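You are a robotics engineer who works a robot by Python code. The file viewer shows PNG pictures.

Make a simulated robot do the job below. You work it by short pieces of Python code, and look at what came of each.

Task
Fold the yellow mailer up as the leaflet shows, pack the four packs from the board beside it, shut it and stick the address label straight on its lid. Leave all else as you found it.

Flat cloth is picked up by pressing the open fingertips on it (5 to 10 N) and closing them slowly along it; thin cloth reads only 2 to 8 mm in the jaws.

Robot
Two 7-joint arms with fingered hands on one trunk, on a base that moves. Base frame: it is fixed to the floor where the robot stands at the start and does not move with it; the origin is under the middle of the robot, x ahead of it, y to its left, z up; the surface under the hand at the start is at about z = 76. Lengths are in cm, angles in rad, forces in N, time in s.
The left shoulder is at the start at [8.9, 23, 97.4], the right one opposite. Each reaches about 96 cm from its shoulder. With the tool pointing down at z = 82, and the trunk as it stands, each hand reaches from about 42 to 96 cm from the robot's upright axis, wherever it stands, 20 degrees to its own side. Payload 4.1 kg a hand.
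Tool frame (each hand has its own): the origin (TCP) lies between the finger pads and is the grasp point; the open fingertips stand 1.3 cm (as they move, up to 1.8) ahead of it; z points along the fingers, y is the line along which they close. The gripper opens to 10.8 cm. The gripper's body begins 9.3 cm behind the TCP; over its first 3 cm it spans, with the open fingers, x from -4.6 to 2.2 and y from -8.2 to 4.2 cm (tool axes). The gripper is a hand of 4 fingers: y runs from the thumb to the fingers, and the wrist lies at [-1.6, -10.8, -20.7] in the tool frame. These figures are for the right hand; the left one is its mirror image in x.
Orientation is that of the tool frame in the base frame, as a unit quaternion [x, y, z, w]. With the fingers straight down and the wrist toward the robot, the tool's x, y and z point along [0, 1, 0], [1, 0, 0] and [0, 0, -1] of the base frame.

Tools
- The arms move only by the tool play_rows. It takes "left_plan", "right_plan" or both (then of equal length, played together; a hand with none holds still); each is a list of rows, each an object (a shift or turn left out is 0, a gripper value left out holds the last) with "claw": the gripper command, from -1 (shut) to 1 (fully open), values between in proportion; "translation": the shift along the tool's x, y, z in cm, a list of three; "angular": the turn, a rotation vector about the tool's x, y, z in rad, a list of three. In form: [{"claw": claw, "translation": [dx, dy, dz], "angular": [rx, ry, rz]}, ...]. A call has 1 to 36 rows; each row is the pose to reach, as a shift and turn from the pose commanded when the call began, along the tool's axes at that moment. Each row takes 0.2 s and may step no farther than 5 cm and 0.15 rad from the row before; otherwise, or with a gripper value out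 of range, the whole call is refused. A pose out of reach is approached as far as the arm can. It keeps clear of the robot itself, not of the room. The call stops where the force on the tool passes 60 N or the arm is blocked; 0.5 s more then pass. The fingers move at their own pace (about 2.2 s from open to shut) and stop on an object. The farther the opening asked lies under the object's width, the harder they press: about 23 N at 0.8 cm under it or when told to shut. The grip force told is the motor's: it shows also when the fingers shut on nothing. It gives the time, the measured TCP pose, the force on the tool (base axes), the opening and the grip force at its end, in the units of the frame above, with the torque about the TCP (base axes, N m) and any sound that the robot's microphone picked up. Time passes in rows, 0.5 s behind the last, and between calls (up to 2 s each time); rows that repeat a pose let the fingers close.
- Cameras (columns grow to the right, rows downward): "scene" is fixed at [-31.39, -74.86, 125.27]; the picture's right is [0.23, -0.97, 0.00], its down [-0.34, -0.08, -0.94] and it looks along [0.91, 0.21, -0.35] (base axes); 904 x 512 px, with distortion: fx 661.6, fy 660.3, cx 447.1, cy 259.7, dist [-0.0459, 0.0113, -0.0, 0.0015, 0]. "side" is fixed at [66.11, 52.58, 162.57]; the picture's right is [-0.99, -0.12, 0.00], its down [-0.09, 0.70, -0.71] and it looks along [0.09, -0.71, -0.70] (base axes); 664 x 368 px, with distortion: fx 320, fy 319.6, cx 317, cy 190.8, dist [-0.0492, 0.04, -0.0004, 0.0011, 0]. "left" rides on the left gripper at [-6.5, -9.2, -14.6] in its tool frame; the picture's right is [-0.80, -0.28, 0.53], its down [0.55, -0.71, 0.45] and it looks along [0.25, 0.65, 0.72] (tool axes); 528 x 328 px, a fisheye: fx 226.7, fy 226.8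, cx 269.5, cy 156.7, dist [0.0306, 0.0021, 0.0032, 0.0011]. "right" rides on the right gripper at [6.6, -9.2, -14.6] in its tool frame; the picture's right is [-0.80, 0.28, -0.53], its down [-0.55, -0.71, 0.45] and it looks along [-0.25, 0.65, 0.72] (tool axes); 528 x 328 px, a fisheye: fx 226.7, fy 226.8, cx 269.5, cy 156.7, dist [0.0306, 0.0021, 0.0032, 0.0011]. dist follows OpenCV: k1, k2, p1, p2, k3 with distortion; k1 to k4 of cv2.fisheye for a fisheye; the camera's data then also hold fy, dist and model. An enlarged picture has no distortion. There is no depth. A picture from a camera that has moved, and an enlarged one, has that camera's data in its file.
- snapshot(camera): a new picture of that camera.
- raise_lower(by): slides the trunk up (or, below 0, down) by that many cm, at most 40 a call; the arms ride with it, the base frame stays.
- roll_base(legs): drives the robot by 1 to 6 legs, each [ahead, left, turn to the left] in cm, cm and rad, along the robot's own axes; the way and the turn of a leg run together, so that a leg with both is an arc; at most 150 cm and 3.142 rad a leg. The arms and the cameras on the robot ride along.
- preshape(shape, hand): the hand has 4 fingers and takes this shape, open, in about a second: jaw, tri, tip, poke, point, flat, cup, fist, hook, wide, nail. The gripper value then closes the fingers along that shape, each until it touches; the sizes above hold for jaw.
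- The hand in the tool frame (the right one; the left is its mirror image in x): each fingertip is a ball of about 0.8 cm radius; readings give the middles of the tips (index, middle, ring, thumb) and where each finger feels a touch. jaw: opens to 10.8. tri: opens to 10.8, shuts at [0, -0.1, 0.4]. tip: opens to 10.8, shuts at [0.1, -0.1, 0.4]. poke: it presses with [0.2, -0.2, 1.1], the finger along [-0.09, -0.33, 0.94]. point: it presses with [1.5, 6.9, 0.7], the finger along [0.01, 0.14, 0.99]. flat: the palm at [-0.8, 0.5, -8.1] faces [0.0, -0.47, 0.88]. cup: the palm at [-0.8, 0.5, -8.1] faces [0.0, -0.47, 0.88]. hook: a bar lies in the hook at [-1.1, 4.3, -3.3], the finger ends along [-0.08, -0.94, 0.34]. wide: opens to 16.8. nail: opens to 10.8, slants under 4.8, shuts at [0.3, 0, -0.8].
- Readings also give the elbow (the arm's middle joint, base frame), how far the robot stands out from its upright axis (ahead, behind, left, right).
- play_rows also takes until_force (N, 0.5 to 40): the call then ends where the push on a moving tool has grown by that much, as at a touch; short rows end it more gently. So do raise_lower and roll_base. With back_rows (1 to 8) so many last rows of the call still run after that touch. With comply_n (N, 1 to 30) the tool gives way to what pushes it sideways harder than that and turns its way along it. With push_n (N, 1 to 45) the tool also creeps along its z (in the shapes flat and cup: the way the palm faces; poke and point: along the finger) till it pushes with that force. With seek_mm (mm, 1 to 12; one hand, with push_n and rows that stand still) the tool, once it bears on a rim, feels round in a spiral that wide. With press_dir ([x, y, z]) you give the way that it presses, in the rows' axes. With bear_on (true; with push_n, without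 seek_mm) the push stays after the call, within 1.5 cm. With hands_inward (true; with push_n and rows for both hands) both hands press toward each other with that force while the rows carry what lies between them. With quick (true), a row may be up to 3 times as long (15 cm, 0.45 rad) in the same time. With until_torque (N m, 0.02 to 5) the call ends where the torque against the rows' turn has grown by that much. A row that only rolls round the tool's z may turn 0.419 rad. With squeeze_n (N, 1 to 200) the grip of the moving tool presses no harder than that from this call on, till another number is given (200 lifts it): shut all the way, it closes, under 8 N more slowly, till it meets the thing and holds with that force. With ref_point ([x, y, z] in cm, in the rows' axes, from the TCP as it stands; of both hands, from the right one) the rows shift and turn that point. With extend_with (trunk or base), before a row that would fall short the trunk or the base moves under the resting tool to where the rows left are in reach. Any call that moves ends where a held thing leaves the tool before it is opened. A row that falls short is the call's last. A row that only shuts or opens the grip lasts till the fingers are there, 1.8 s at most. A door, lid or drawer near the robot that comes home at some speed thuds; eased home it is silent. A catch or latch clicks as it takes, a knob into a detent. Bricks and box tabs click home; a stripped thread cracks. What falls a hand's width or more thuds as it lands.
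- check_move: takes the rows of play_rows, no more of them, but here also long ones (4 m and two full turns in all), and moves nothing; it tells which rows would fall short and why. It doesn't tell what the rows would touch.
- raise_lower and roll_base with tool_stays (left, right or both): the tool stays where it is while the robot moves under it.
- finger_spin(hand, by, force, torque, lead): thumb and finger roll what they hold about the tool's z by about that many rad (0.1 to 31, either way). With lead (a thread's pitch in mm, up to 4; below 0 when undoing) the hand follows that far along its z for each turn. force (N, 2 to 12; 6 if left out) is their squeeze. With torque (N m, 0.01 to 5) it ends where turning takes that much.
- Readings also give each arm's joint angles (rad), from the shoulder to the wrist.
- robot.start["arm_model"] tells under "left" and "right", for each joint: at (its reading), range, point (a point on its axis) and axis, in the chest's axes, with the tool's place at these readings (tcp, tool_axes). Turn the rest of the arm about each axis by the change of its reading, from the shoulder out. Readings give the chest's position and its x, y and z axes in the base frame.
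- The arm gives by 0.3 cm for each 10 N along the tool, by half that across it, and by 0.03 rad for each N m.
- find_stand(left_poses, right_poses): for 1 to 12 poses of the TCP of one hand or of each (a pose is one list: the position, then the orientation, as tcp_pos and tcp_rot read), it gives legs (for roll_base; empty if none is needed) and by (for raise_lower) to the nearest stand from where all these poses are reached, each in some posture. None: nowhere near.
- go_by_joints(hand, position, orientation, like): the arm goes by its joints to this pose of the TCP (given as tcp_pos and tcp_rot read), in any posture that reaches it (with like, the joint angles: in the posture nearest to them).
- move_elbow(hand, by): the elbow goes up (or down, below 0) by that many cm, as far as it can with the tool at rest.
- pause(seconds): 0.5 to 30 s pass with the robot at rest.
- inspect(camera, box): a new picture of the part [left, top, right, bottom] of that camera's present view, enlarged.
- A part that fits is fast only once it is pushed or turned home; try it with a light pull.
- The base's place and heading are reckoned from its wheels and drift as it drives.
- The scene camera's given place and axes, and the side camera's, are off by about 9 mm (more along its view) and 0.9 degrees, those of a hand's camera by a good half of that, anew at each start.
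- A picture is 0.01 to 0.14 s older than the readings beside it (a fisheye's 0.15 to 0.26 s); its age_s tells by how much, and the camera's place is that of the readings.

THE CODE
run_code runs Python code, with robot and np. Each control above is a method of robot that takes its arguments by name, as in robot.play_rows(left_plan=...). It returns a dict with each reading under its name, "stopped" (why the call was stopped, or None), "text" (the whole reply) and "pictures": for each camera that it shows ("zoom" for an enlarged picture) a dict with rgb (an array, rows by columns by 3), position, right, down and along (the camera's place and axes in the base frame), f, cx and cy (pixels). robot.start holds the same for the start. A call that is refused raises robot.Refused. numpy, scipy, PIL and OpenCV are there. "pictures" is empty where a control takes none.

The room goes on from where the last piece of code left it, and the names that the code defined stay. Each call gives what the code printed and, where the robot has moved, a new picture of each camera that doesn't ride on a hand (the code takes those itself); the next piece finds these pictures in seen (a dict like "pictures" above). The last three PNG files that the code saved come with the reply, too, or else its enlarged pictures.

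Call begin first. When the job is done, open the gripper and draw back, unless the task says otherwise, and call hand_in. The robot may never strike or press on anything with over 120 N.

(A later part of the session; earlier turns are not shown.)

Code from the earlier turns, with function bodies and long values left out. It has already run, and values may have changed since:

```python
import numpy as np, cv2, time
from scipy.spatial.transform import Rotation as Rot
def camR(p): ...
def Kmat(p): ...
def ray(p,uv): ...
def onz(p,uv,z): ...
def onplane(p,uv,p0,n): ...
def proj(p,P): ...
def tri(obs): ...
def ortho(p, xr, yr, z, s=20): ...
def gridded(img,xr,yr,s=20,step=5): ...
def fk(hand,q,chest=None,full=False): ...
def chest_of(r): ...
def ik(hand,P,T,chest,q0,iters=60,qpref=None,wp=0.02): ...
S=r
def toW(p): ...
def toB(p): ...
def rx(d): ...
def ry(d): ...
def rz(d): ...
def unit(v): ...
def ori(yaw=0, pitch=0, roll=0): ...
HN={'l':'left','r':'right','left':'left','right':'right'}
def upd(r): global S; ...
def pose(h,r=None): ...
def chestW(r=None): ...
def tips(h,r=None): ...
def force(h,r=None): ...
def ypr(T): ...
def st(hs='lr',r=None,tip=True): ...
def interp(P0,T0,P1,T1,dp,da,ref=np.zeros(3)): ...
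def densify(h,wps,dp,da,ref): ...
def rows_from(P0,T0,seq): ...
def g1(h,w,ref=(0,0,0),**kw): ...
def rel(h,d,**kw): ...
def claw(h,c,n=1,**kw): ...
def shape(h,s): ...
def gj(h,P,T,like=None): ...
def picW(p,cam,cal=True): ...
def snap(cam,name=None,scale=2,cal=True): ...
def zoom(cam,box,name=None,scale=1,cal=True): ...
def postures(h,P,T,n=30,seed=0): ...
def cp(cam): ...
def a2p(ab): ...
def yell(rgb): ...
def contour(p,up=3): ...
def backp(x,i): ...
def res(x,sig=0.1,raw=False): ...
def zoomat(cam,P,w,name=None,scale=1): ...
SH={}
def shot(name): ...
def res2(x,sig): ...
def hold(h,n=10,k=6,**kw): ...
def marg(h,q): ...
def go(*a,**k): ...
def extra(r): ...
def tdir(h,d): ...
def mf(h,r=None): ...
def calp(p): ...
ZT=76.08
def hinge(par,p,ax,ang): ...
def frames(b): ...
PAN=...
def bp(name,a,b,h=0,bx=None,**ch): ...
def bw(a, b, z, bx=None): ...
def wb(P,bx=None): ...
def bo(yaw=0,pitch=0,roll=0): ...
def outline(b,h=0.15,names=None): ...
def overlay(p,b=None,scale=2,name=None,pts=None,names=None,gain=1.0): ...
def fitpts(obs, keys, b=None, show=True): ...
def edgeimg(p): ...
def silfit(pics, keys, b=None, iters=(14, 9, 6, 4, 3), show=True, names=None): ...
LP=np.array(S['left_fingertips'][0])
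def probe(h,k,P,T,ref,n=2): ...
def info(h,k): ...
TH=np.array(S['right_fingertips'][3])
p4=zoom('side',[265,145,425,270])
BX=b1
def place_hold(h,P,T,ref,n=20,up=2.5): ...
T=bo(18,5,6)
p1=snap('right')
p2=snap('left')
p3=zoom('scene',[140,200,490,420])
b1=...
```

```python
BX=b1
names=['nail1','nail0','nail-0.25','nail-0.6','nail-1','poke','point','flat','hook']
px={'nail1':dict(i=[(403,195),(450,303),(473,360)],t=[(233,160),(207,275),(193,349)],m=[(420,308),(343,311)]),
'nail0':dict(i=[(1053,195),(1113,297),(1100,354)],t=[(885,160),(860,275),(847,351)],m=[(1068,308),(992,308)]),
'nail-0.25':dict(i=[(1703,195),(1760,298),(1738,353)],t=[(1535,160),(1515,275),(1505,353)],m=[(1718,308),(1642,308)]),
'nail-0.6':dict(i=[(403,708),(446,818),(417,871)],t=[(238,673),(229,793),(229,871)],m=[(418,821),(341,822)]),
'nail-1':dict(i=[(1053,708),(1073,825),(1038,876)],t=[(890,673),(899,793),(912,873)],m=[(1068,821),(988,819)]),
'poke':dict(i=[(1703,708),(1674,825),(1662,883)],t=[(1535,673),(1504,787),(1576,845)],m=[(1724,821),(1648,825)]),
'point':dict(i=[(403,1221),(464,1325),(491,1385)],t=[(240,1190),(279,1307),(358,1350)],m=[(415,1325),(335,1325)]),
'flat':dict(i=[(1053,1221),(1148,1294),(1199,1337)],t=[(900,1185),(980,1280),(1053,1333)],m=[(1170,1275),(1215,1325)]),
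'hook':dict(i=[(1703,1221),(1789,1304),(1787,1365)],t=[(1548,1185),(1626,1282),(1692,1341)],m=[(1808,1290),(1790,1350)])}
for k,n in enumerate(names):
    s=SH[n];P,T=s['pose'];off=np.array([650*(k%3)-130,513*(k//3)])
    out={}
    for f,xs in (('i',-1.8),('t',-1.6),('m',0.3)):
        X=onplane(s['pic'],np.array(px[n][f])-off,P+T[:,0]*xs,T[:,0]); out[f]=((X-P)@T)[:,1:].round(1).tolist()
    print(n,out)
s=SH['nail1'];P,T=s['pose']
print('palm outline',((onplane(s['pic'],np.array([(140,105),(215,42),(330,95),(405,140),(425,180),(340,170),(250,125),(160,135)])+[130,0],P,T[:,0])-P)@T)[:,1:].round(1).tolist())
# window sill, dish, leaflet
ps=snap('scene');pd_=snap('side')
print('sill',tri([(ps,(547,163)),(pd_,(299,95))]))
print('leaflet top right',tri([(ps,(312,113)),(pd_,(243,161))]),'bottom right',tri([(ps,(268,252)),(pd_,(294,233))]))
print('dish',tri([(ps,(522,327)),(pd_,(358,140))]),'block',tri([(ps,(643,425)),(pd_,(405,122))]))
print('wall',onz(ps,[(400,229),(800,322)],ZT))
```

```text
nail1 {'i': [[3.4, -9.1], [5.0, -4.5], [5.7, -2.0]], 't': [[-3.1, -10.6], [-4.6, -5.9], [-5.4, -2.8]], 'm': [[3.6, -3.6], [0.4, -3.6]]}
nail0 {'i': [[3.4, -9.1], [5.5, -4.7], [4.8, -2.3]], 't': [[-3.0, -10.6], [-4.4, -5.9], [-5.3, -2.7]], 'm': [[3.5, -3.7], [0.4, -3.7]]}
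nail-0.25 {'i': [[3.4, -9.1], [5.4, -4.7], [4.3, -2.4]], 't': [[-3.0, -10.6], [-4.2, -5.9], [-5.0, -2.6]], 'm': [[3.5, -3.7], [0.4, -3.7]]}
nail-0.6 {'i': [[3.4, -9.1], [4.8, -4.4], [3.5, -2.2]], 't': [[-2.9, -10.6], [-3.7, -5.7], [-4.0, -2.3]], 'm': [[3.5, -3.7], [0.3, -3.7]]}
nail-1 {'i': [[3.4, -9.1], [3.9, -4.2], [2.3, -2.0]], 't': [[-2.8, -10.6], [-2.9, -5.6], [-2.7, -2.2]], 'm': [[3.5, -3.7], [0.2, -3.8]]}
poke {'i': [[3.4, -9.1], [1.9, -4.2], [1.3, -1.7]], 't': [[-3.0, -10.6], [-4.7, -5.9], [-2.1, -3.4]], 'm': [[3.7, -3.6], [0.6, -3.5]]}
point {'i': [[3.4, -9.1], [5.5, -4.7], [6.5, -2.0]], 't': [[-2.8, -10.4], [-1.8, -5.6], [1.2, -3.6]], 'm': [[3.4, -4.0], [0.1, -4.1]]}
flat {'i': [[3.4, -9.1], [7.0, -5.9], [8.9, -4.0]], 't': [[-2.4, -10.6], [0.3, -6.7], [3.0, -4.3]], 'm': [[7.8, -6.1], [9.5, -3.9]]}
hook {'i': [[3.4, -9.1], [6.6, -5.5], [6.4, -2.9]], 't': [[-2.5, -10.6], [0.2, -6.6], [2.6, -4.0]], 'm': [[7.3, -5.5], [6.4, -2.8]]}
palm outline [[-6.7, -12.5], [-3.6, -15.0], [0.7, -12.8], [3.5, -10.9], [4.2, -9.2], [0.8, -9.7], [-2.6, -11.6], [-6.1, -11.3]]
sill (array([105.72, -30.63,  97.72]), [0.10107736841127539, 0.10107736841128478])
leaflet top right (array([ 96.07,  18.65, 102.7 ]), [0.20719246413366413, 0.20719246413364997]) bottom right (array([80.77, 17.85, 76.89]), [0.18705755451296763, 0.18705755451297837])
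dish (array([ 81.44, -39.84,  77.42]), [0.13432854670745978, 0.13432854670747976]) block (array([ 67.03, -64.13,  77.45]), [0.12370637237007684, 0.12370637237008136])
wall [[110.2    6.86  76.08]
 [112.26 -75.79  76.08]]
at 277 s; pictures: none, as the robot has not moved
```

```python
lib5 = r'''
NJ={1:([(5.0,-4.5),(5.7,-2.0),(6.1,0.35)],[(-4.6,-5.9),(-5.4,-2.8),(-6.1,0.2)]),0:([(5.5,-4.7),(4.8,-2.3),(3.35,-0.46)],[(-4.4,-5.9),(-5.3,-2.7),(-3.45,-0.6)]),
 -0.25:([(5.4,-4.7),(4.3,-2.4),(2.7,-0.65)],[(-4.2,-5.9),(-5.0,-2.6),(-2.9,-0.9)]),-0.6:([(4.8,-4.4),(3.5,-2.2),(1.8,-0.7)],[(-3.7,-5.7),(-4.0,-2.3),(-1.9,-0.95)]),-1:([(3.9,-4.2),(2.3,-2.0),(0.63,-0.68)],[(-2.9,-5.6),(-2.7,-2.2),(-0.5,-0.93)])}
def two(M,tip,l1,l2,sg):
    M=np.array(M,float);tip=np.array(tip,float);d=tip-M;L=min(np.linalg.norm(d),l1+l2-1e-3);e=unit(d);n=np.array([e[1],-e[0]])*sg
    a=(l1*l1-l2*l2+L*L)/(2*L);p=M+a*e+np.sqrt(max(l1*l1-a*a,0))*n
    return [tuple(p),tuple((p+tip)/2),tuple(tip)]
def handmodel(sh,c=1):
    curl=[(3.5,-3.8),(0.4,-3.8),(-0.6,-5.6)]
    xi=-0.9;xt=0.3;xm=1.0;xr_=2.8;m=curl;rg=[(3.2,-4.2),(0.1,-4.4),(-0.8,-6.2)]
    if sh=='nail':
        ks=sorted(NJ);A=np.array([NJ[k] for k in ks]);J=np.apply_along_axis(lambda v:np.interp(c,ks,v),0,A);i,t=J;xi=0;xt=0.1
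    elif sh in('jaw','tip','tri'):
        y=0.8+5.3*(c+1)/2;i=two((3.4,-9.1),(y,0.4),4.9,5.1,1);t=[(-2.6-2*(c+1)/2,-5.8),(-1.9-3.5*(c+1)/2,-2.7),(-y,0.25)]
        if sh!='tip': m=two((3.6,-9.0),(y,0.4),5.2,5.3,1)
        else: xi=0
        if sh=='jaw': rg=two((3.3,-9.2),(y,0),4.9,5.1,1)
    elif sh=='poke': i=[(1.7,-4.2),(0.8,-1.8),(0.05,0.35)];t=[(-4.7,-5.9),(-2.3,-3.4),(-0.3,-4.4)];xi=-0.3;xt=-0.7
    elif sh=='point': i=[(5.4,-4.7),(6.3,-2.2),(6.7,0)];t=[(-1.8,-5.6),(1.1,-3.6),(3.45,-2.9)];xi=-1.5;xt=-1.15
    elif sh=='flat': i=[(7,-5.9),(8.9,-4.1),(10.4,-2.7)];m=[(7.6,-5.6),(9.6,-3.7),(11.3,-2)];rg=[(7,-6),(8.9,-4.2),(10.45,-2.65)];t=[(0.3,-6.7),(3,-4.3),(5.4,-3.1)];xi=-1.35;xm=1.1;xr_=3.5;xt=-1.4
    elif sh=='fist': i=curl;t=[(-4,-5.9),(-1.5,-3),(1,-2.1)];xt=-1
    caps=[]
    def chain(nm,M,xe,J,rs):
        pts=[np.array(M,float)]+[np.array([M[0]+(xe-M[0])*f,y,z]) for f,(y,z) in zip((.5,.77,1),J)]
        for k in range(3): caps.append((nm+str(k+1),pts[k],pts[k+1],rs[k],rs[k+1]))
    chain('idx',(-1.4,3.4,-9.1),xi,i,(1.05,.95,.85,.8));chain('mid',(1.1,3.6,-9),xm,m,(1.05,.95,.85,.8));chain('ring',(3.5,3.3,-9.2),xr_,rg,(1.05,.95,.85,.8))
    chain('th',(-0.7,-2.9,-10.6),xt,t,(1.7,1.2,1.0,.85))
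    for xx in (-0.5,1.2,2.9): caps.append(('palm',np.array([xx,-4.5,-13]),np.array([xx,2.6,-9.9]),2.0,1.6))
    caps.append(('wrist',np.array([1.6,-7.2,-16]),np.array([1.6,-11.5,-21.6]),3.8,4.6))
    caps.append(('cam',np.array([-6.7,-9.6,-15.2]),np.array([-2,-8,-16.5]),2.0,1.0))
    return caps
def spheres(h,P,T,sh,c=1,q=None):
    X=[];Rr=[];N=[];mir=np.array([1,1,1.]) if h[0]=='l' else np.array([-1,1,1.])
    caps=[(n,P+T@(a*mir),P+T@(b*mir),r1,r2) for n,a,b,r1,r2 in handmodel(sh,c)]
    if q is not None:
        _,_,pts,axs=fk(HN[h],q,chestW(),True);e=pts[4]+axs[4]*((pts[5]-pts[4])@axs[4])
        caps+=[('fore',pts[3],e,5.5,4.2),('fore',e,pts[5],4.2,4.2),('upper',pts[2],pts[3],6,6.5)]
    for n,a,b,r1,r2 in caps:
        k=max(2,int(np.linalg.norm(b-a)/(0.45*min(r1,r2)))+1)
        X.append(np.linspace(a,b,k));Rr.append(np.linspace(r1,r2,k));N+=[n]*k
    return np.vstack(X),np.concatenate(Rr),N
def polydist(L,pl):
    pl=np.array(pl,float);A=pl;B=np.roll(pl,-1,0);d=B-A;Q=L[:,None,:2]-A[None]
    t=np.clip((Q*d).sum(2)/(d*d).sum(1),0,1);e=np.linalg.norm(Q-t[...,None]*d,axis=2).min(1)
    y=L[:,1:2];ins=(((A[:,1]>y)!=(B[:,1]>y))&(L[:,0:1]<A[:,0]+(y-A[:,1])*d[:,0]/np.where(d[:,1]==0,1e-9,d[:,1]))).sum(1)%2==1
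    return np.hypot(np.where(ins,0,e),np.maximum(np.abs(L[:,2])-0.15,0))
def boxdist(X,c,hs,R=np.eye(3)):
    return np.linalg.norm(np.maximum(np.abs((X-np.array(c))@R)-np.array(hs),0),axis=1)
OBST={'leaflet':((94,39,89.5),(13.5,21.5,13.5)),'dish':((81.5,-39.8,77.5),(5,5,1.8)),'block':((67,-64,77),(5,5,1.5)),'sill':((110,20,97),(6,55,2)),'wall':((115,0,120),(5,200,60)),'sidetable':((0,-75,38),(47,36,41))}
def clear(sp,b=None,other=None,lim=1.0):
    X,Rr,N=sp;out=[]
    def add(nm,d):
        d=d-Rr
        if d.min()<lim:
            seen_={}
            for j in np.argsort(d):
                if d[j]>=lim or len(seen_)>=2:break
                k=N[j]
                if k not in seen_: seen_[k]=d[j]
            out.append(nm+':'+','.join('%s %.1f'%kv for kv in seen_.items()))
    fr=frames(b or BX)
    for k,pl in PAN.items(): add(k,polydist((X-fr[k][1])@fr[k][0],pl))
    add('table',boxdist(X,(80,0,ZT-2),(33,150,2)))
    for k,(c,hs) in OBST.items(): add(k,boxdist(X,c,hs)-1)
    if other is not None: add('OTHER',(np.linalg.norm(X[:,None]-other[0][None],axis=2)-other[1][None]).min(1)-1.0)
    return ' | '.join(out)
def cursp(h,c=None):
    H=HN[h]; c=S[H+'_width']/5.4-1 if c is None else c
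    return spheres(h,*pose(h),S[H+'_shape'],c,np.array(S[H+'_joint angles']))
def review(h,wps,sh,c=1,ref=(0,0,0),bs=None,other='cur',q0=None,lim=1.0,labels=None):
    H=HN[h];q=np.array(S[H+'_joint angles'] if q0 is None else q0,float)
    if isinstance(other,str): other=cursp('l' if h[0]=='r' else 'r')
    p0,t0=fk(H,q,chestW())
    for i,w in enumerate(wps):
        T=w[1];P=np.array(w[0])-T@np.array(ref,float)
        for Pi,Ti in interp(p0,t0,P,T,6,0.3): q,ep,ea,pts=ik(H,Pi,Ti,chestW(),q,22)
        p0,t0=P,T;m,j=marg(h,q)
        o=other[i] if isinstance(other,list) else other
        print(labels[i] if labels else i,'ok' if ep<.2 and ea<.01 else 'NO','m%.2f j%d q6 %.1f'%(m,j,q[5]),'ez%d'%pts[3][2],clear(spheres(h,P,T,sh,c,q),bs[i] if bs else None,o,lim))
    return q
'''
open('lib5.py','w').write(lib5); exec(lib5)
def tiltB(t,b=None):
    b=b or BX
    # base turned up about the back crease by t, lid stays flat
    c=bw(7.12,0,0.15,b)-rz(b['yaw'])@ry(t)@np.array([7.12,0,0])
    return {**b,'u':c[0],'v':c[1],'z':c[2],'pitch':t,'B':t}
Tl=bo(-85,0); Pl=bw(11.5,3.5,1.1)-Tl@LP
review('l',[(Pl,Tl)],'point',bs=[tiltB(55)],other=None)
ql=ik('left',Pl,Tl,chestW(),S['left_joint angles'])[0]; spl=spheres('l',Pl,Tl,'point',1,ql)
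ts=[0,15,30,45,55]
def wp(t): 
    b=tiltB(t); return (bp('F',-13.3,-5,0,b), rz(BX['yaw'])@ry(t*0.8)@ori(0,0,0))
review('r',[wp(t) for t in ts],'jaw',-0.9,bs=[tiltB(t) for t in ts],other=spl,labels=ts);
print(bp('L',20,0,0,tiltB(40)),bp('F',-14.8,0,0,tiltB(40)))
```

```text
0 ok m0.54 j4 q6 -1.0 ez108 B:idx3 -0.0 | EFL:cam 0.2 | table:idx3 0.3 | leaflet:wrist -0.6,fore 0.1
0 ok m0.42 j4 q6 -1.2 ez109 F:th3 0.0,ring3 0.1
15 ok m0.51 j4 q6 -1.2 ez113 F:th3 0.0,ring3 0.1
30 ok m0.73 j4 q6 -1.3 ez117 F:th3 0.0,ring3 0.1
45 ok m0.63 j6 q6 -1.4 ez119 F:th3 -0.0,ring3 0.1
55 ok m0.51 j6 q6 -1.5 ez119 F:th3 -0.0,ring3 0.1
[85.18 -6.8  76.23] [66.8  -8.18 90.88]
at 277 s; pictures: none, as the robot has not moved
```

```python
OBST['leaflet']=((100,39,89.5),(7,21.5,13.5))
_bd=boxdist
lib5=lib5.replace("    if other is not None: add('OTHER'","    add('leafface',boxdist(X,(88.4,39,89.8),(0.3,21.5,15.2),ry(30.6))-1)\n    if other is not None: add('OTHER'").replace("'leaflet':((94,39,89.5),(13.5,21.5,13.5))","'leaflet':((100,39,89.5),(7,21.5,13.5))")
open('lib5.py','w').write(lib5); exec(lib5)
rel('l',[0,0,2.5])
place_hold('l',bw(11.5,3.5,1.0),bo(-93,0),LP,20); st('l',tip=False)
shape('r','jaw'); claw('r',-0.3)
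T=bo(0,0,0)
go(r=[(bp('F',-13.3,-5,0)+[0,0,7],T)]); go(r=(bp('F',-13.3,-5,0),T),dp=1); st('r')
claw('r',-1,3,squeeze_n=15); st('r')
print(clear(cursp('r'),other=cursp('l')),'//',clear(cursp('l')))
snap('right','a.png');
```

```text
['left hand out of reach, approached as far as the arm can: row 5 (row 5: the arm is stretched; short by 0.9 cm and 0.017 rad)']
Traceback (most recent call last):
  File "code39", line 7, in <module>
    place_hold('l',bw(11.5,3.5,1.0),bo(-93,0),LP,20); st('l',tip=False)
    ~~~~~~~~~~^^^^^^^^^^^^^^^^^^^^^^^^^^^^^^^^^^^^^^
  File "code36", line 4, in place_hold
    g1(h,(np.array(P)+[0,0,up],T),ref,dp=2)
    ~~^^^^^^^^^^^^^^^^^^^^^^^^^^^^^^^^^^^^^
  File "code19", line 6, in go
    print([l for l in res['text'].split('\n') if 'out of reach' in l]); raise RuntimeError('fell short')
                                                                        ^^^^^^^^^^^^^^^^^^^^^^^^^^^^^^^^
RuntimeError: fell short
at 280 s; pictures: scene, side
```

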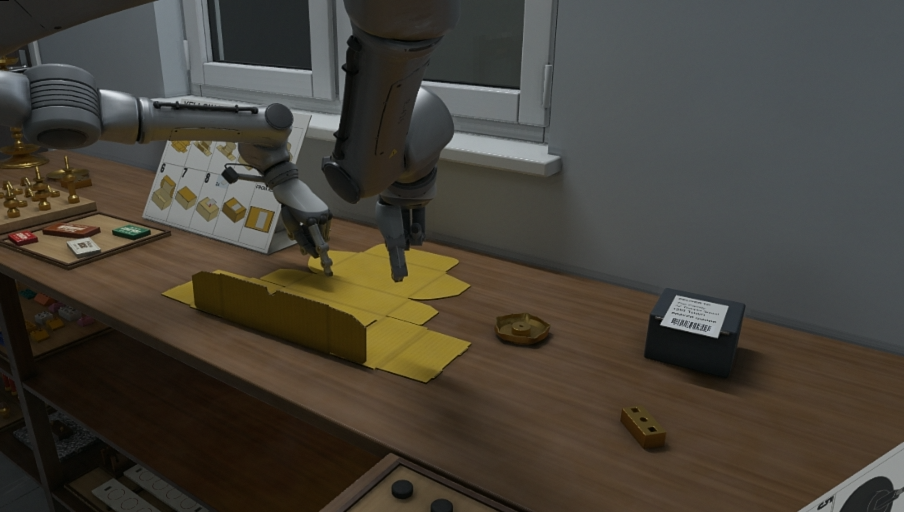

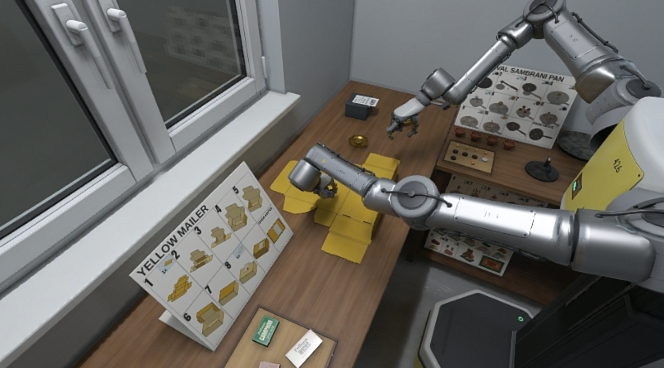

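```python
go(l=([62,14,96],ori(-45)))
shape('r','jaw'); claw('r',-0.3)
T=bo(0,0,0)
go(r=[(bp('F',-13.3,-5,0)+[0,0,7],T)]); go(r=(bp('F',-13.3,-5,0),T),dp=1); st('r')
claw('r',-1,3,squeeze_n=15); st('r')
P,T=pose('r'); loc=wb(P)
b2={**BX,'u':60.5,'v':-5.5,'yaw':0}
go(r=(bw(*loc,b2),rz(-BX['yaw'])@T),dp=0.5,hold=2); st('r')
p1=snap('right');p2=snap('left');p3=zoom('scene',[100,200,470,420])
b1=silfit([p2,p3],['u','v','yaw','F'],b2)
overlay(p3,b1,1.4,'b.png');overlay(p2,b1,2,'c.png');
```

```text
r P [ 59.18 -13.75  82.34] ypr [ 4.5 -0.1 -0.1] F [-0.6  0.3 -0.6] w 3.83 gf 0.0 jaw q [ 1.26  0.94 -1.81  2.12  0.4  -1.1   1.84] elb [ 40. -46. 117.]
   tips [[61.63, -12.65, 81.95], [61.82, -14.47, 81.98], [62.0, -16.32, 82.35], [56.5, -14.14, 82.04]]
r P [ 59.02 -13.72  82.25] ypr [ 4.7 -0.1 -0.1] F [ 0.1 -0.7  0.4] w 0.01 gf 15.5 jaw q [ 1.26  0.94 -1.81  2.12  0.4  -1.1   1.84] elb [ 40. -46. 117.]
   tips [[59.22, -12.77, 81.8], [59.39, -14.6, 81.8], [59.49, -16.46, 82.03], [57.91, -13.71, 81.94]]
   >> None ['left_mean force: [-0.14, -0.13, 0.01]', 'right_mean force: [-0.11, 0.06, 0.06]', 'right_touch: [[0.91, -0.21, 0.42], [-0.91, -0.35, 0.37], [-2.73, -0.32, 0.1], [-0.05, -0.5, 0.25]]']
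r P [ 53.94 -10.48  82.28] ypr [-0.  -0.1  0.5] F [0.4 0.1 0.1] w 0.01 gf 15.2 jaw q [ 1.23  0.86 -1.82  2.23  0.36 -1.32  2.  ] elb [ 41. -44. 115.]
   tips [[54.29, -9.61, 81.88], [54.2, -11.47, 81.9], [54.02, -13.29, 82.31], [52.84, -10.38, 81.97]]
   >> None ['left_mean force: [-0.13, -0.03, -0.4]', 'right_mean force: [-0.05, 0.2, -0.18]', 'right_touch: [[1.01, -0.11, 0.42], [-0.82, -0.34, 0.42], [-2.69, -0.48, 0.1], [-0.03, -0.49, 0.31]]']
{'u': 61.12, 'v': -6.25, 'yaw': -5.07, 'F': 88.89} n 519 med 0.09
at 297 s; pictures: scene, side, b.png, c.png
```

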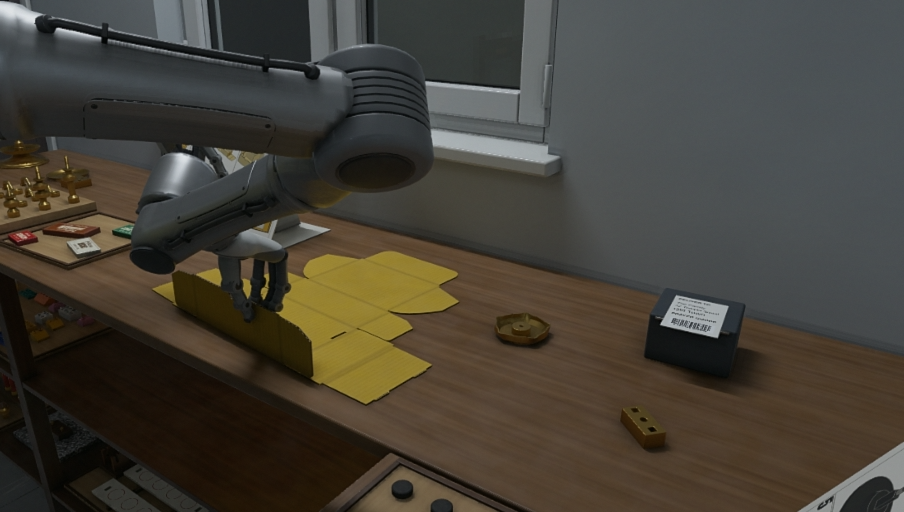

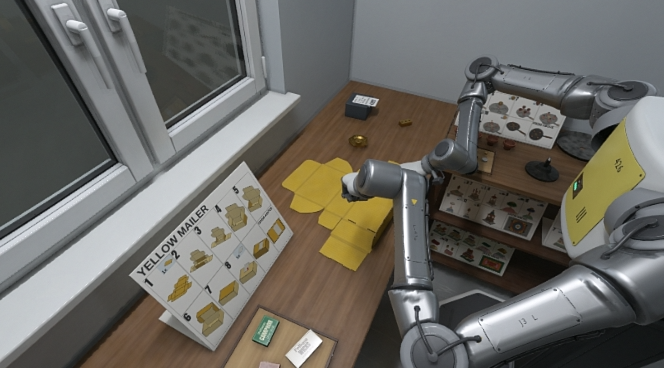

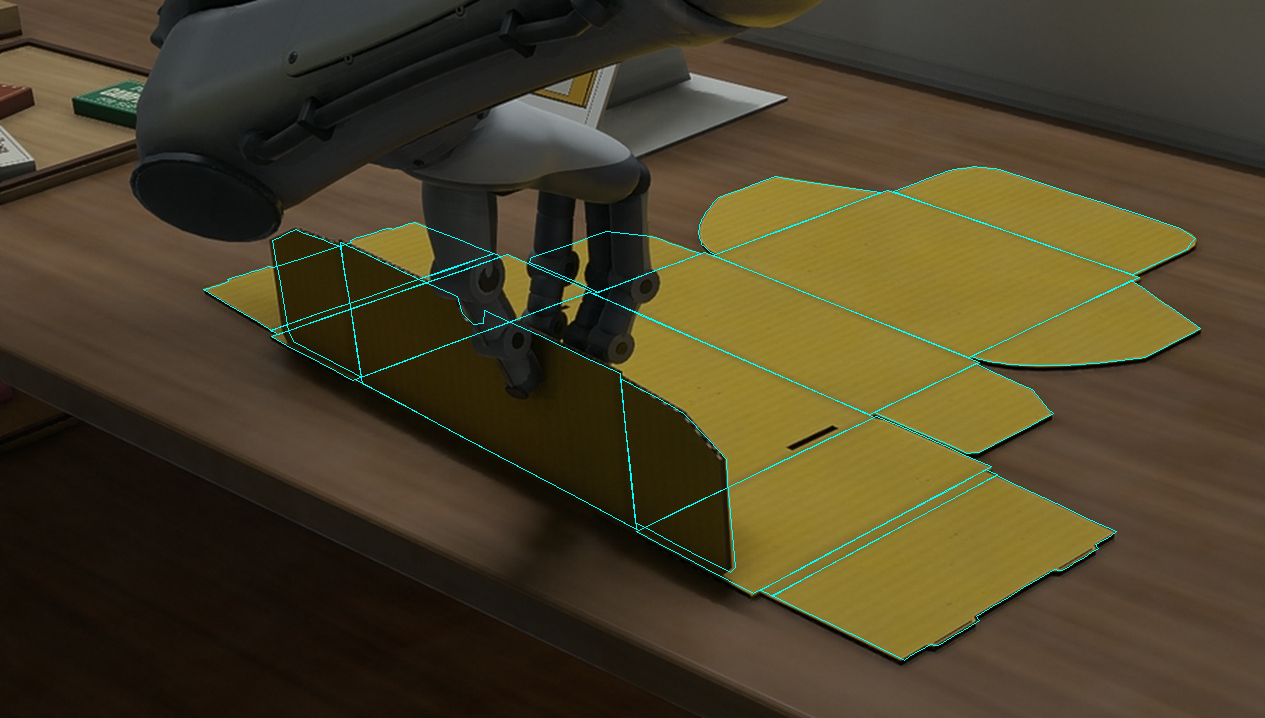

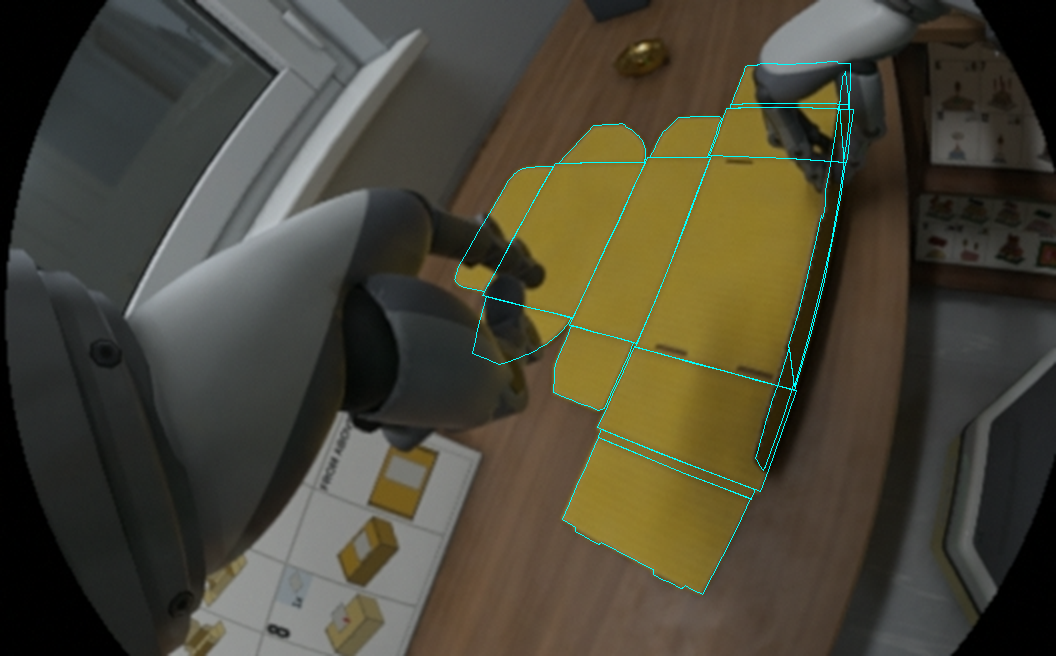

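```python
BX=b1
P,T=pose('r')
go(r=(P+[0,0.3,0],rz(7)@T),dp=0.3,da=0.02,hold=2); st('r',tip=False)
p2=snap('left');p3=zoom('scene',[100,200,470,420])
BX=silfit([p2,p3],['u','v','yaw','F'],{**BX,'yaw':-1,'v':BX['v']+0.8},iters=(20,14,9,6,4,3))
Tl=bo(-82,0); Pl=bw(11.8,4,1.1)-Tl@LP
review('l',[(Pl,Tl)],'point',bs=[tiltB(48)])
go(l=(bw(11.8,4,14),Tl),lref=LP)
place_hold('l',bw(11.8,4,1.0),Tl,LP,20); st('l',tip=False)
P,T=pose('r'); ax=rz(BX['yaw'])@np.array([0,1,0.]); c0=bw(7.12,0,0.15)
def wp(t):
    Q=Rot.from_rotvec(ax*np.radians(t)).as_matrix(); Q2=Rot.from_rotvec(ax*np.radians(t*0.85)).as_matrix()
    return (c0+Q@(P-c0),Q2@T)
ts=[15,30,40,48]
review('r',[wp(t) for t in ts],'jaw',-0.9,bs=[tiltB(t) for t in ts],labels=ts);
print(clear(cursp('l'),tiltB(48)))
```

```text
r P [ 54.   -10.1   82.28] ypr [ 6.7 -0.   0.3] F [-0.7 -0.7 -0.5] w 0.01 gf 14.8 jaw q [ 1.24  0.88 -1.83  2.23  0.33 -1.23  1.91] elb [ 41. -45. 116.]
   >> None ['left_mean force: [-0.05, 0.09, -0.3]', 'right_mean force: [0.28, -0.37, 0.01]', 'right_touch: [[1.02, -0.05, 0.46], [-0.93, -0.35, 0.34], [-2.71, -0.52, 0.02], [0.04, -0.52, 0.27]]']
{'u': 60.73, 'v': -5.3, 'yaw': 0.09, 'F': 84.47} n 613 med 0.079
0 ok m0.82 j2 q6 -1.1 ez104 B:idx3 -0.0 | table:idx3 0.3
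hold [11.93  3.56  0.78] [-0.8  4.5 20. ]
l P [73.17  5.35 76.59] ypr [-81.9   2.5  -0.4] F [-0.8  4.5 20. ] w 0.0 gf 0.0 point q [ 0.98  0.38 -0.82  1.02  1.48 -1.1  -0.93] elb [ 42.  31. 102.]
   >> None ['left_mean force: [1.3, 4.7, 16.17]', 'left_touch: [[-1.75, 7.37, 0.55], -, -, -]', 'right_mean force: [-0.15, -1.59, -0.07]', 'right_touch: [[0.95, -0.1, 0.32], [-1.05, -0.23, 0.39], [-2.72, -0.33, 0.01], [-0.06, -0.48, 0.27]]']
15 ok m0.37 j4 q6 -1.1 ez119 F:th3 -0.8,th2 0.4
30 ok m0.57 j4 q6 -1.1 ez122 F:th3 -0.8,th2 0.4
40 ok m0.78 j4 q6 -1.2 ez122 F:th3 -0.8,th2 0.5
48 ok m0.70 j6 q6 -1.3 ez121 F:th3 -0.8,th2 0.5
B:idx3 -0.3 | table:idx3 0.0
at 308 s; pictures: scene, side, 309_zoom.png
```

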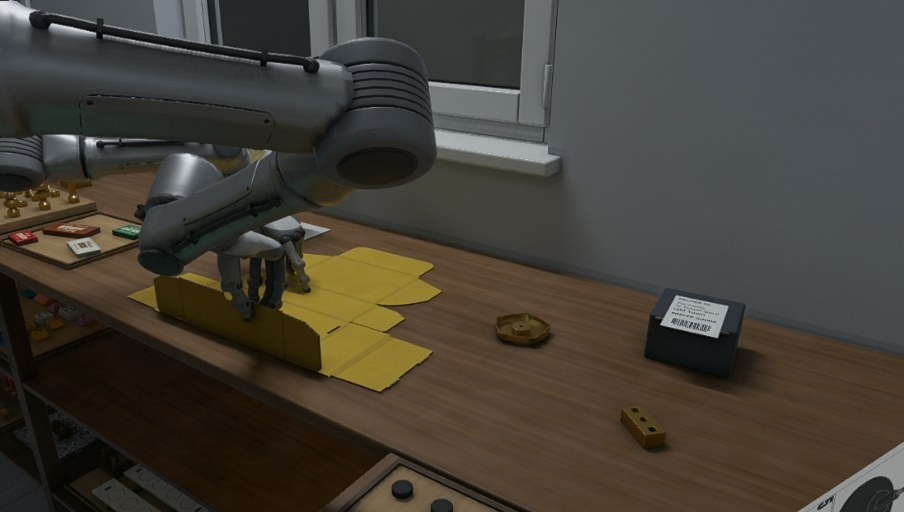

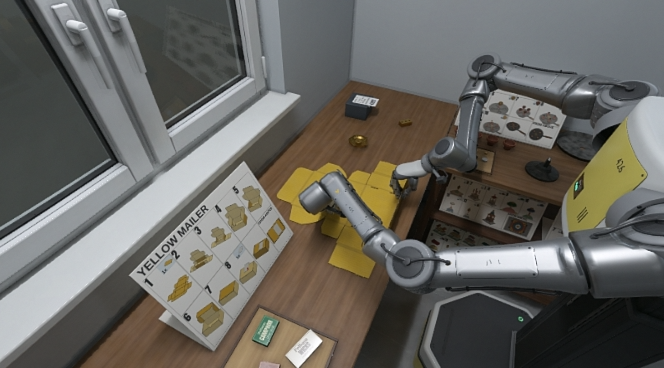

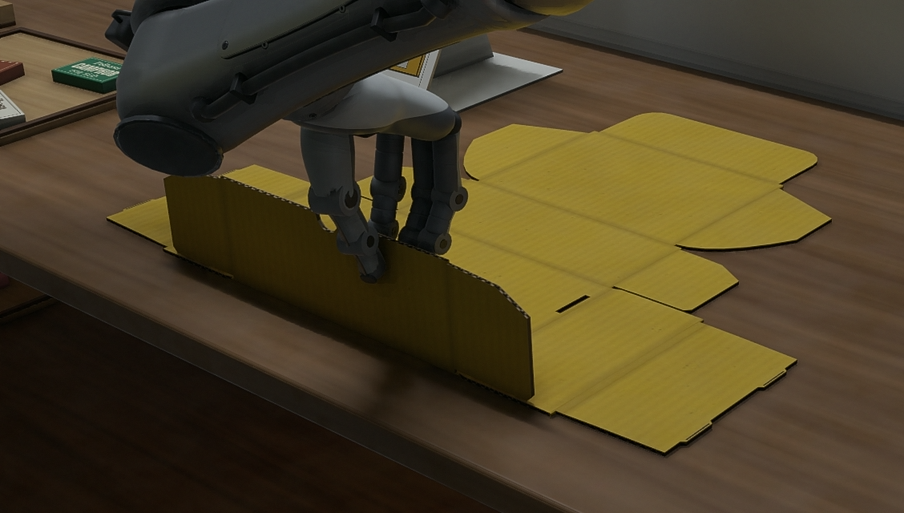

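```python
for ts in ([4,8,12,16],[22,28,34],[40,45,50]):
    go(r=[wp(t) for t in ts],dp=0.6,da=0.05,hold=2); print(ts[-1],'F',mf('r').round(1),'L',mf('l').round(1),S['right_touch'])
p3=zoom('scene',[100,160,470,420]); overlay(p3,tiltB(50),1.4,'a.png')
go(r=[wp(t) for t in (44,38,32,26,22)],dp=0.8,da=0.05,hold=2); print('F',mf('r').round(1),'L',mf('l').round(1))
snap('left','b.png');
```

```text
16 F [-0.7 -0.  -1.8] L [-1.8  3.6 19.9] [[0.75, -0.08, 0.39], [-0.76, -0.26, 0.46], [-2.7, -0.4, 0.02], [0.02, -0.5, 0.26]]
34 F [-1.5  1.2 -2. ] L [-0.3  1.5 20.3] [[0.91, -0.08, 0.36], [-0.92, -0.17, 0.32], [-2.67, -0.33, 0.01], [0.02, -0.53, 0.37]]
50 F [-2.   3.2 -0.6] L [-0.2  0.3 19.8] [[0.94, -0.05, 0.39], [-0.96, -0.21, 0.34], [-2.72, -0.25, -0.12], [0.04, -0.43, 0.32]]
F [-0.3 -2.   0.1] L [ 0.4 -0.3 20. ]
at 318 s; pictures: scene, side, a.png, b.png
```

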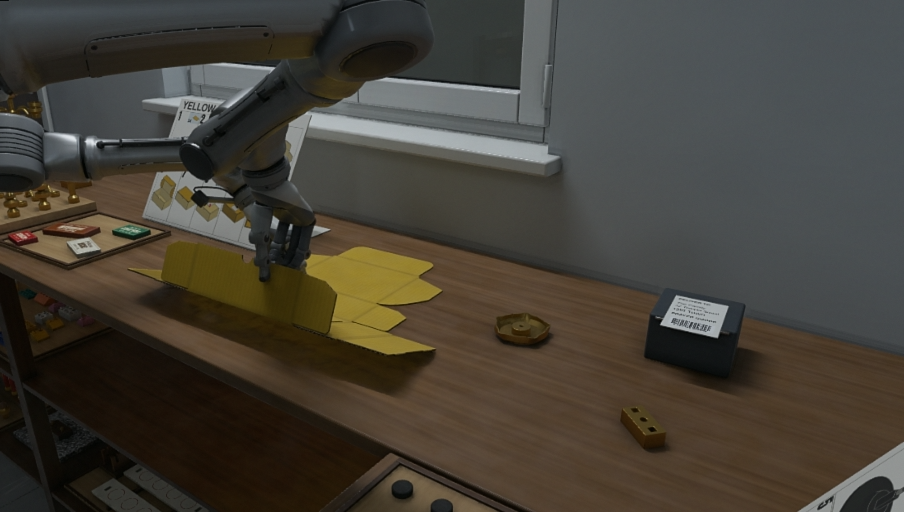

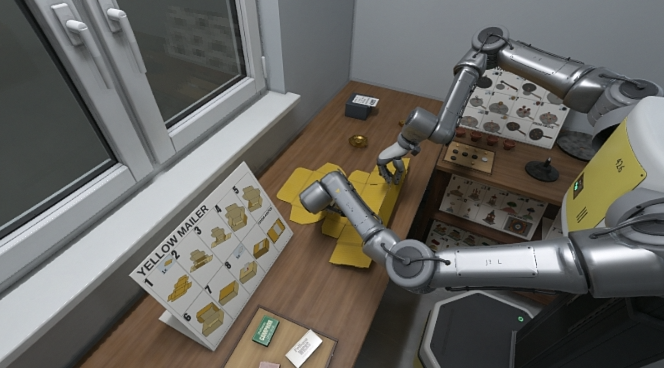

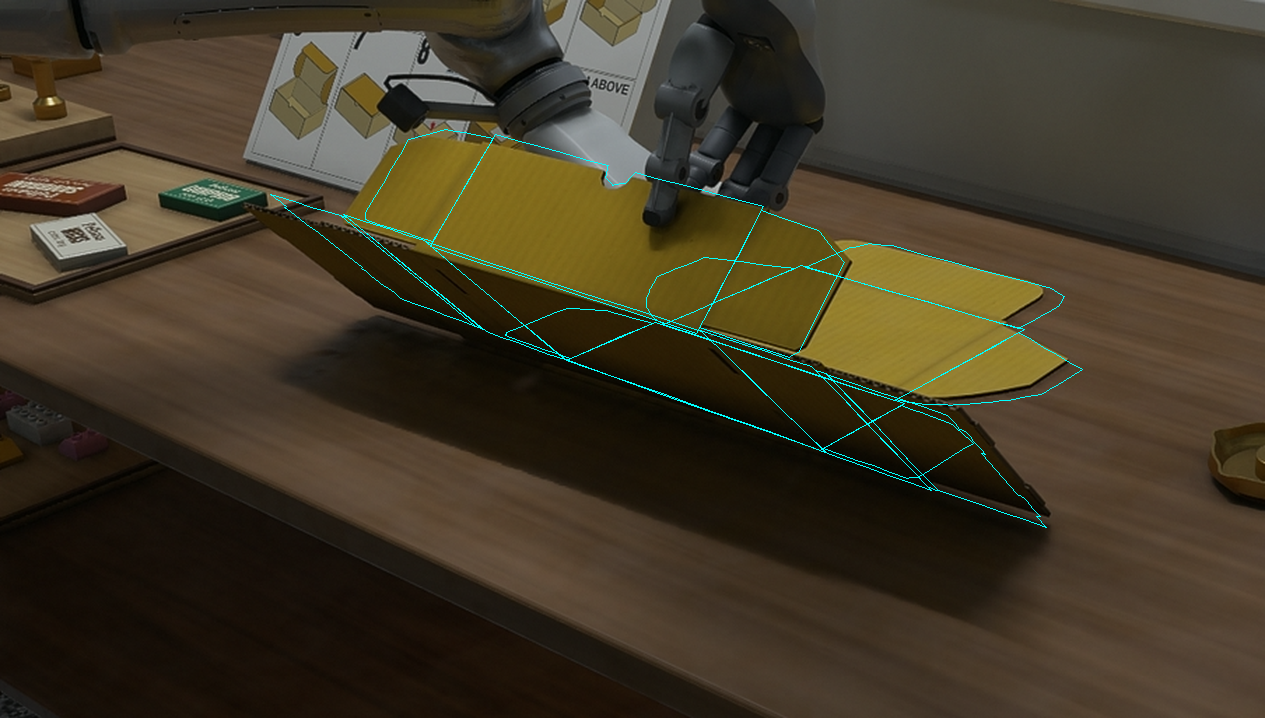

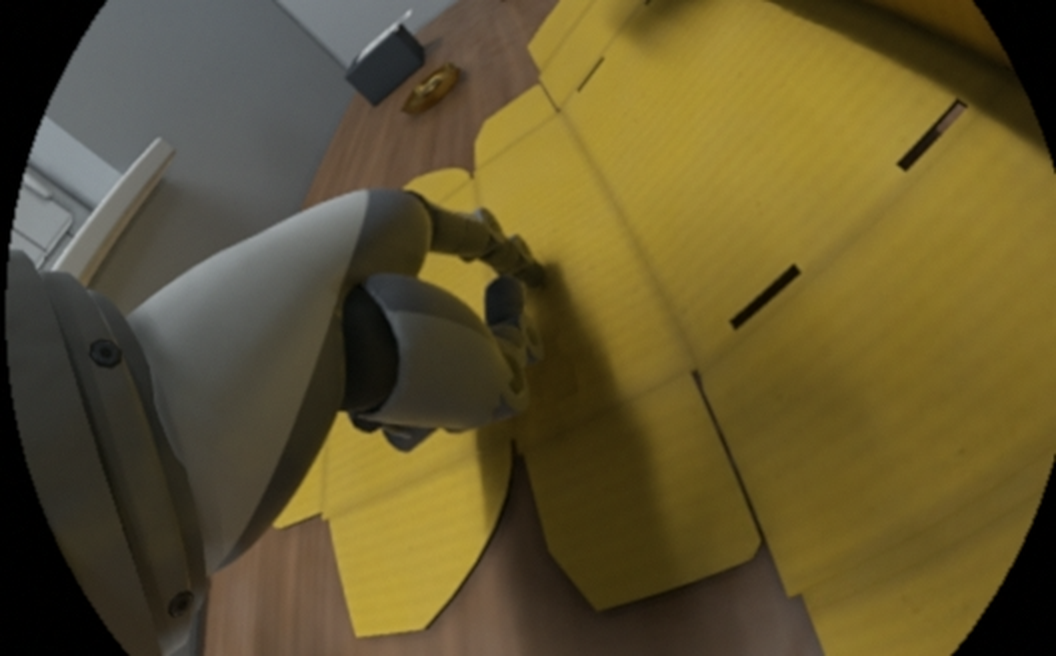

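```python
rel('l',[0,0,3]); go(l=([64,14,96],ori(-45)))
go(r=[wp(t) for t in (16,10,5,0)],dp=0.6,da=0.05,hold=2); print('F',mf('r').round(1))
claw('r',-0.3); rel('r',[0,0,6]); go(r=([58,-26,94],ori(35)))
shape('r','point')
p1=snap('right');p2=snap('left');p3=zoom('scene',[100,160,470,420])
b0={**BX,'F':92,'B':20,'yaw':2}
b1=silfit([p1,p2,p3],['u','v','yaw','F','B','L'],b0,iters=(20,14,9,6,4,3))
overlay(p3,b1,1.4,'a.png');overlay(p1,b1,2,'b.png');overlay(p2,b1,2,'c.png');
```

```text
F [-0.2 -0.3 -0. ]
{'u': 60.1, 'v': -4.8, 'yaw': 1.02, 'F': 90.6, 'B': 2.09, 'L': 19.53} n 700 med 0.086
at 332 s; pictures: scene, side, a.png, b.png, c.png
```

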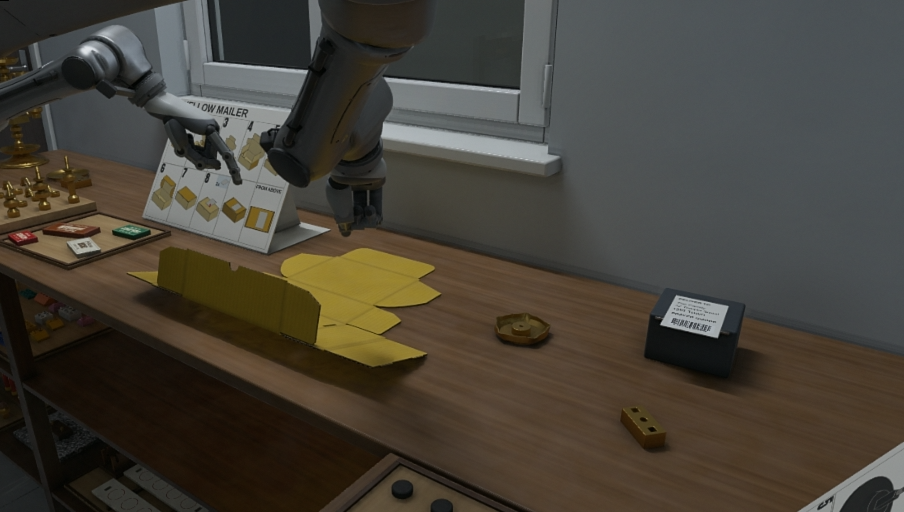

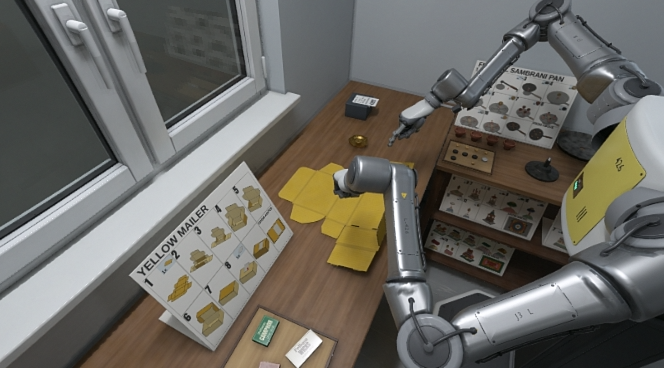

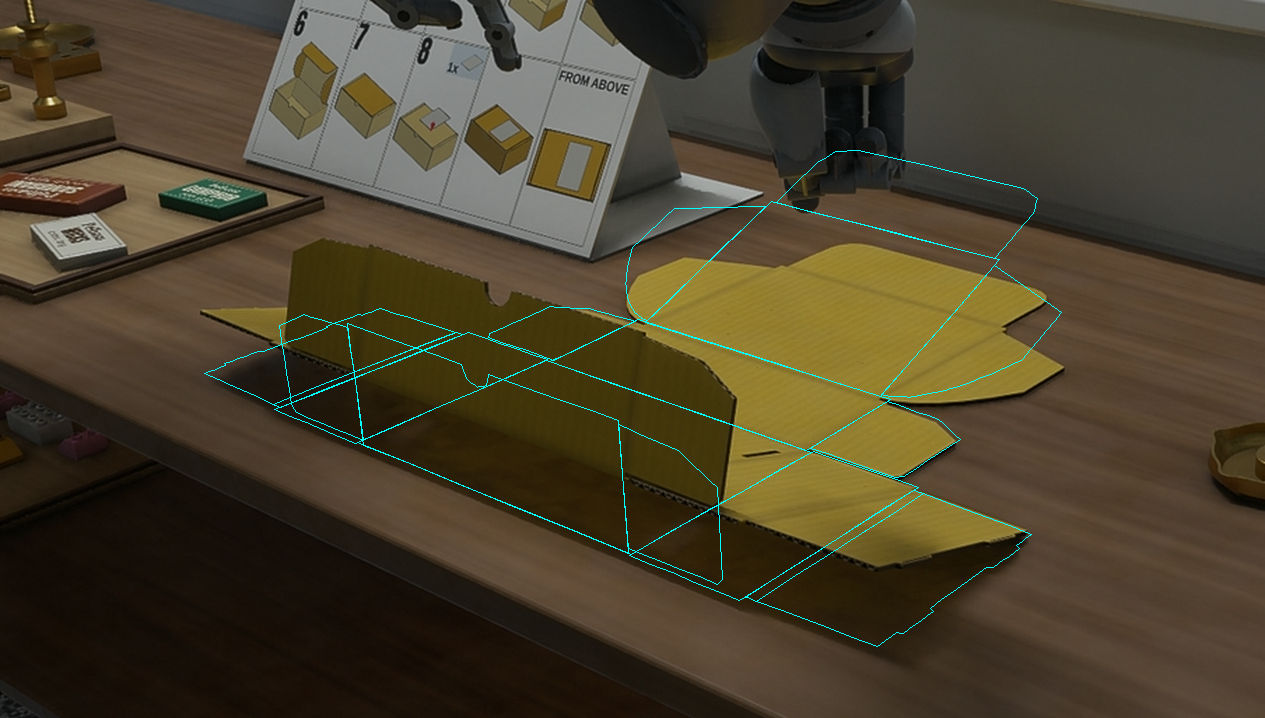

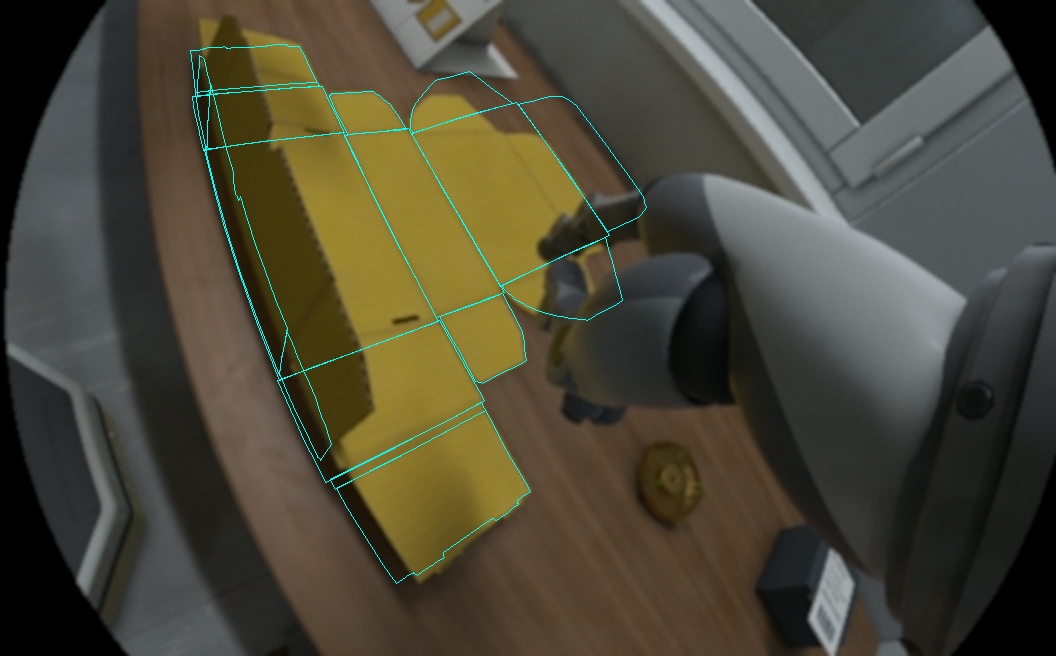

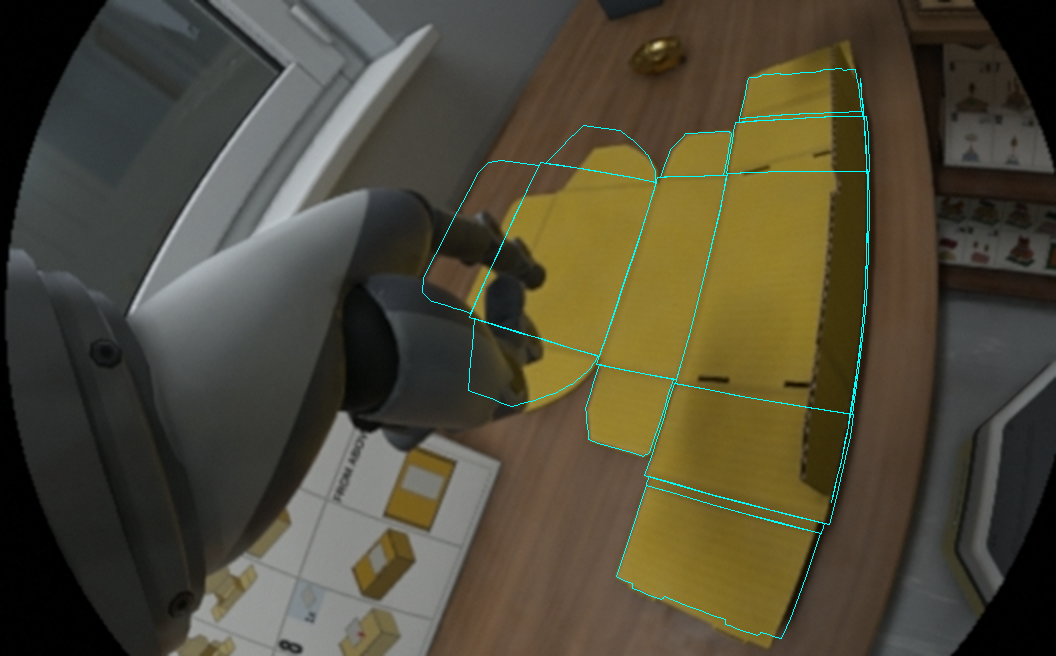

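```python
BX.update(u=60.3,v=-4.8,yaw=1.0,F=92,B=20,L=0)
upd(robot.pause(seconds=0.5)); RP=np.array(S['right_fingertips'][0]); print(RP)
for (a,b,yw,pt) in [(-2.5,9,-88,22),(-3,9.5,-95,24),(-2,13,-85,15),(-2,16,-80,10)]:
    print((a,b,yw,pt))
    for B in (115,131):
        review('l',[(bw(a,b,1.1),bo(yw,pt))],'point',ref=LP,bs=[{**BX,'B':B}],other=None,labels=[B])
ts=[18,30,45,60,80,100,115,131]
for yw,pt in ((80,42),(95,40)):
  print('right',yw,pt)
  review('r',[(bp('DR',22.5,-14,-1.0,B=t),bo(yw,pt)) for t in ts],'point',ref=RP,bs=[{**BX,'B':t} for t in ts],other=None,labels=ts);
```

```text
[1.52 6.69 0.  ]
(-2.5, 9, -88, 22)
115 ok m0.93 j4 q6 -1.0 ez96 base:idx3 -0.0 | DL:palm 0.6,ring1 0.6 | EBL:ring1 0.7 | table:idx3 0.3
131 ok m0.93 j4 q6 -1.0 ez96 base:idx3 -0.0 | DL:mid1 -0.8,palm -0.6 | EBL:ring1 -0.8,ring2 0.5 | table:idx3 0.3
(-3, 9.5, -95, 24)
115 ok m0.88 j6 q6 -1.1 ez95 base:idx3 -0.0 | DL:palm 0.8,ring1 0.9 | EBL:ring1 0.5 | SL:th3 0.8,th2 0.8 | table:idx3 0.3
131 ok m0.88 j6 q6 -1.1 ez95 base:idx3 -0.0 | DL:mid1 -0.3,palm -0.2 | EBL:ring1 -1.0,ring2 0.5 | SL:th3 0.8,th2 0.8 | table:idx3 0.3
(-2, 13, -85, 15)
115 ok m0.85 j4 q6 -0.9 ez98 SL:idx3 -0.0 | table:idx3 0.3
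131 ok m0.85 j4 q6 -0.9 ez98 EBL:ring1 -0.1,ring2 -0.0 | SL:idx3 -0.0 | table:idx3 0.3
(-2, 16, -80, 10)
115 ok m0.75 j4 q6 -0.9 ez100 SL:idx3 -0.0 | table:idx3 0.3
131 ok m0.75 j4 q6 -0.9 ez100 SL:idx3 -0.0 | table:idx3 0.3
right 80 42
18 NO m0.41 j3 q6 1.1 ez106 DR:idx3 -0.8,idx2 -0.6 | dish:wrist -1.5,cam -0.6
30 NO m0.41 j3 q6 1.1 ez108 DR:idx3 -0.8,idx2 -0.7
45 NO m0.41 j3 q6 1.3 ez109 DR:idx2 -0.8,idx3 -0.8
60 NO m0.41 j3 q6 1.4 ez109 DR:idx2 -0.9,idx3 -0.8
80 ok m0.68 j3 q6 1.3 ez110 DR:idx2 -0.8,idx3 -0.5
100 ok m0.87 j3 q6 1.1 ez112 DR:idx2 -0.2,idx3 -0.0
115 ok m0.97 j6 q6 1.0 ez111 DR:idx3 0.1,idx2 0.3
131 ok m1.02 j6 q6 1.0 ez110 DR:idx3 0.1,th3 0.5
right 95 40
18 NO m0.20 j3 q6 1.3 ez109 DR:idx3 -0.8,idx2 -0.7 | dish:cam -1.1,wrist -0.5
30 NO m0.20 j3 q6 1.3 ez110 DR:idx2 -0.8,idx3 -0.8
45 NO m0.20 j3 q6 1.3 ez111 DR:idx2 -0.9,idx3 -0.8
60 NO m0.20 j3 q6 1.3 ez111 DR:idx2 -0.8,idx3 -0.6
80 NO m0.20 j3 q6 1.6 ez112 DR:idx2 -0.1,idx3 -0.1
100 ok m0.43 j6 q6 1.6 ez110 DR:idx3 0.1,idx2 0.4
115 ok m0.59 j6 q6 1.4 ez110 DR:idx3 0.1,idx2 0.8
131 ok m0.68 j6 q6 1.3 ez109 DR:idx3 0.1
at 332 s; pictures: scene, side
```

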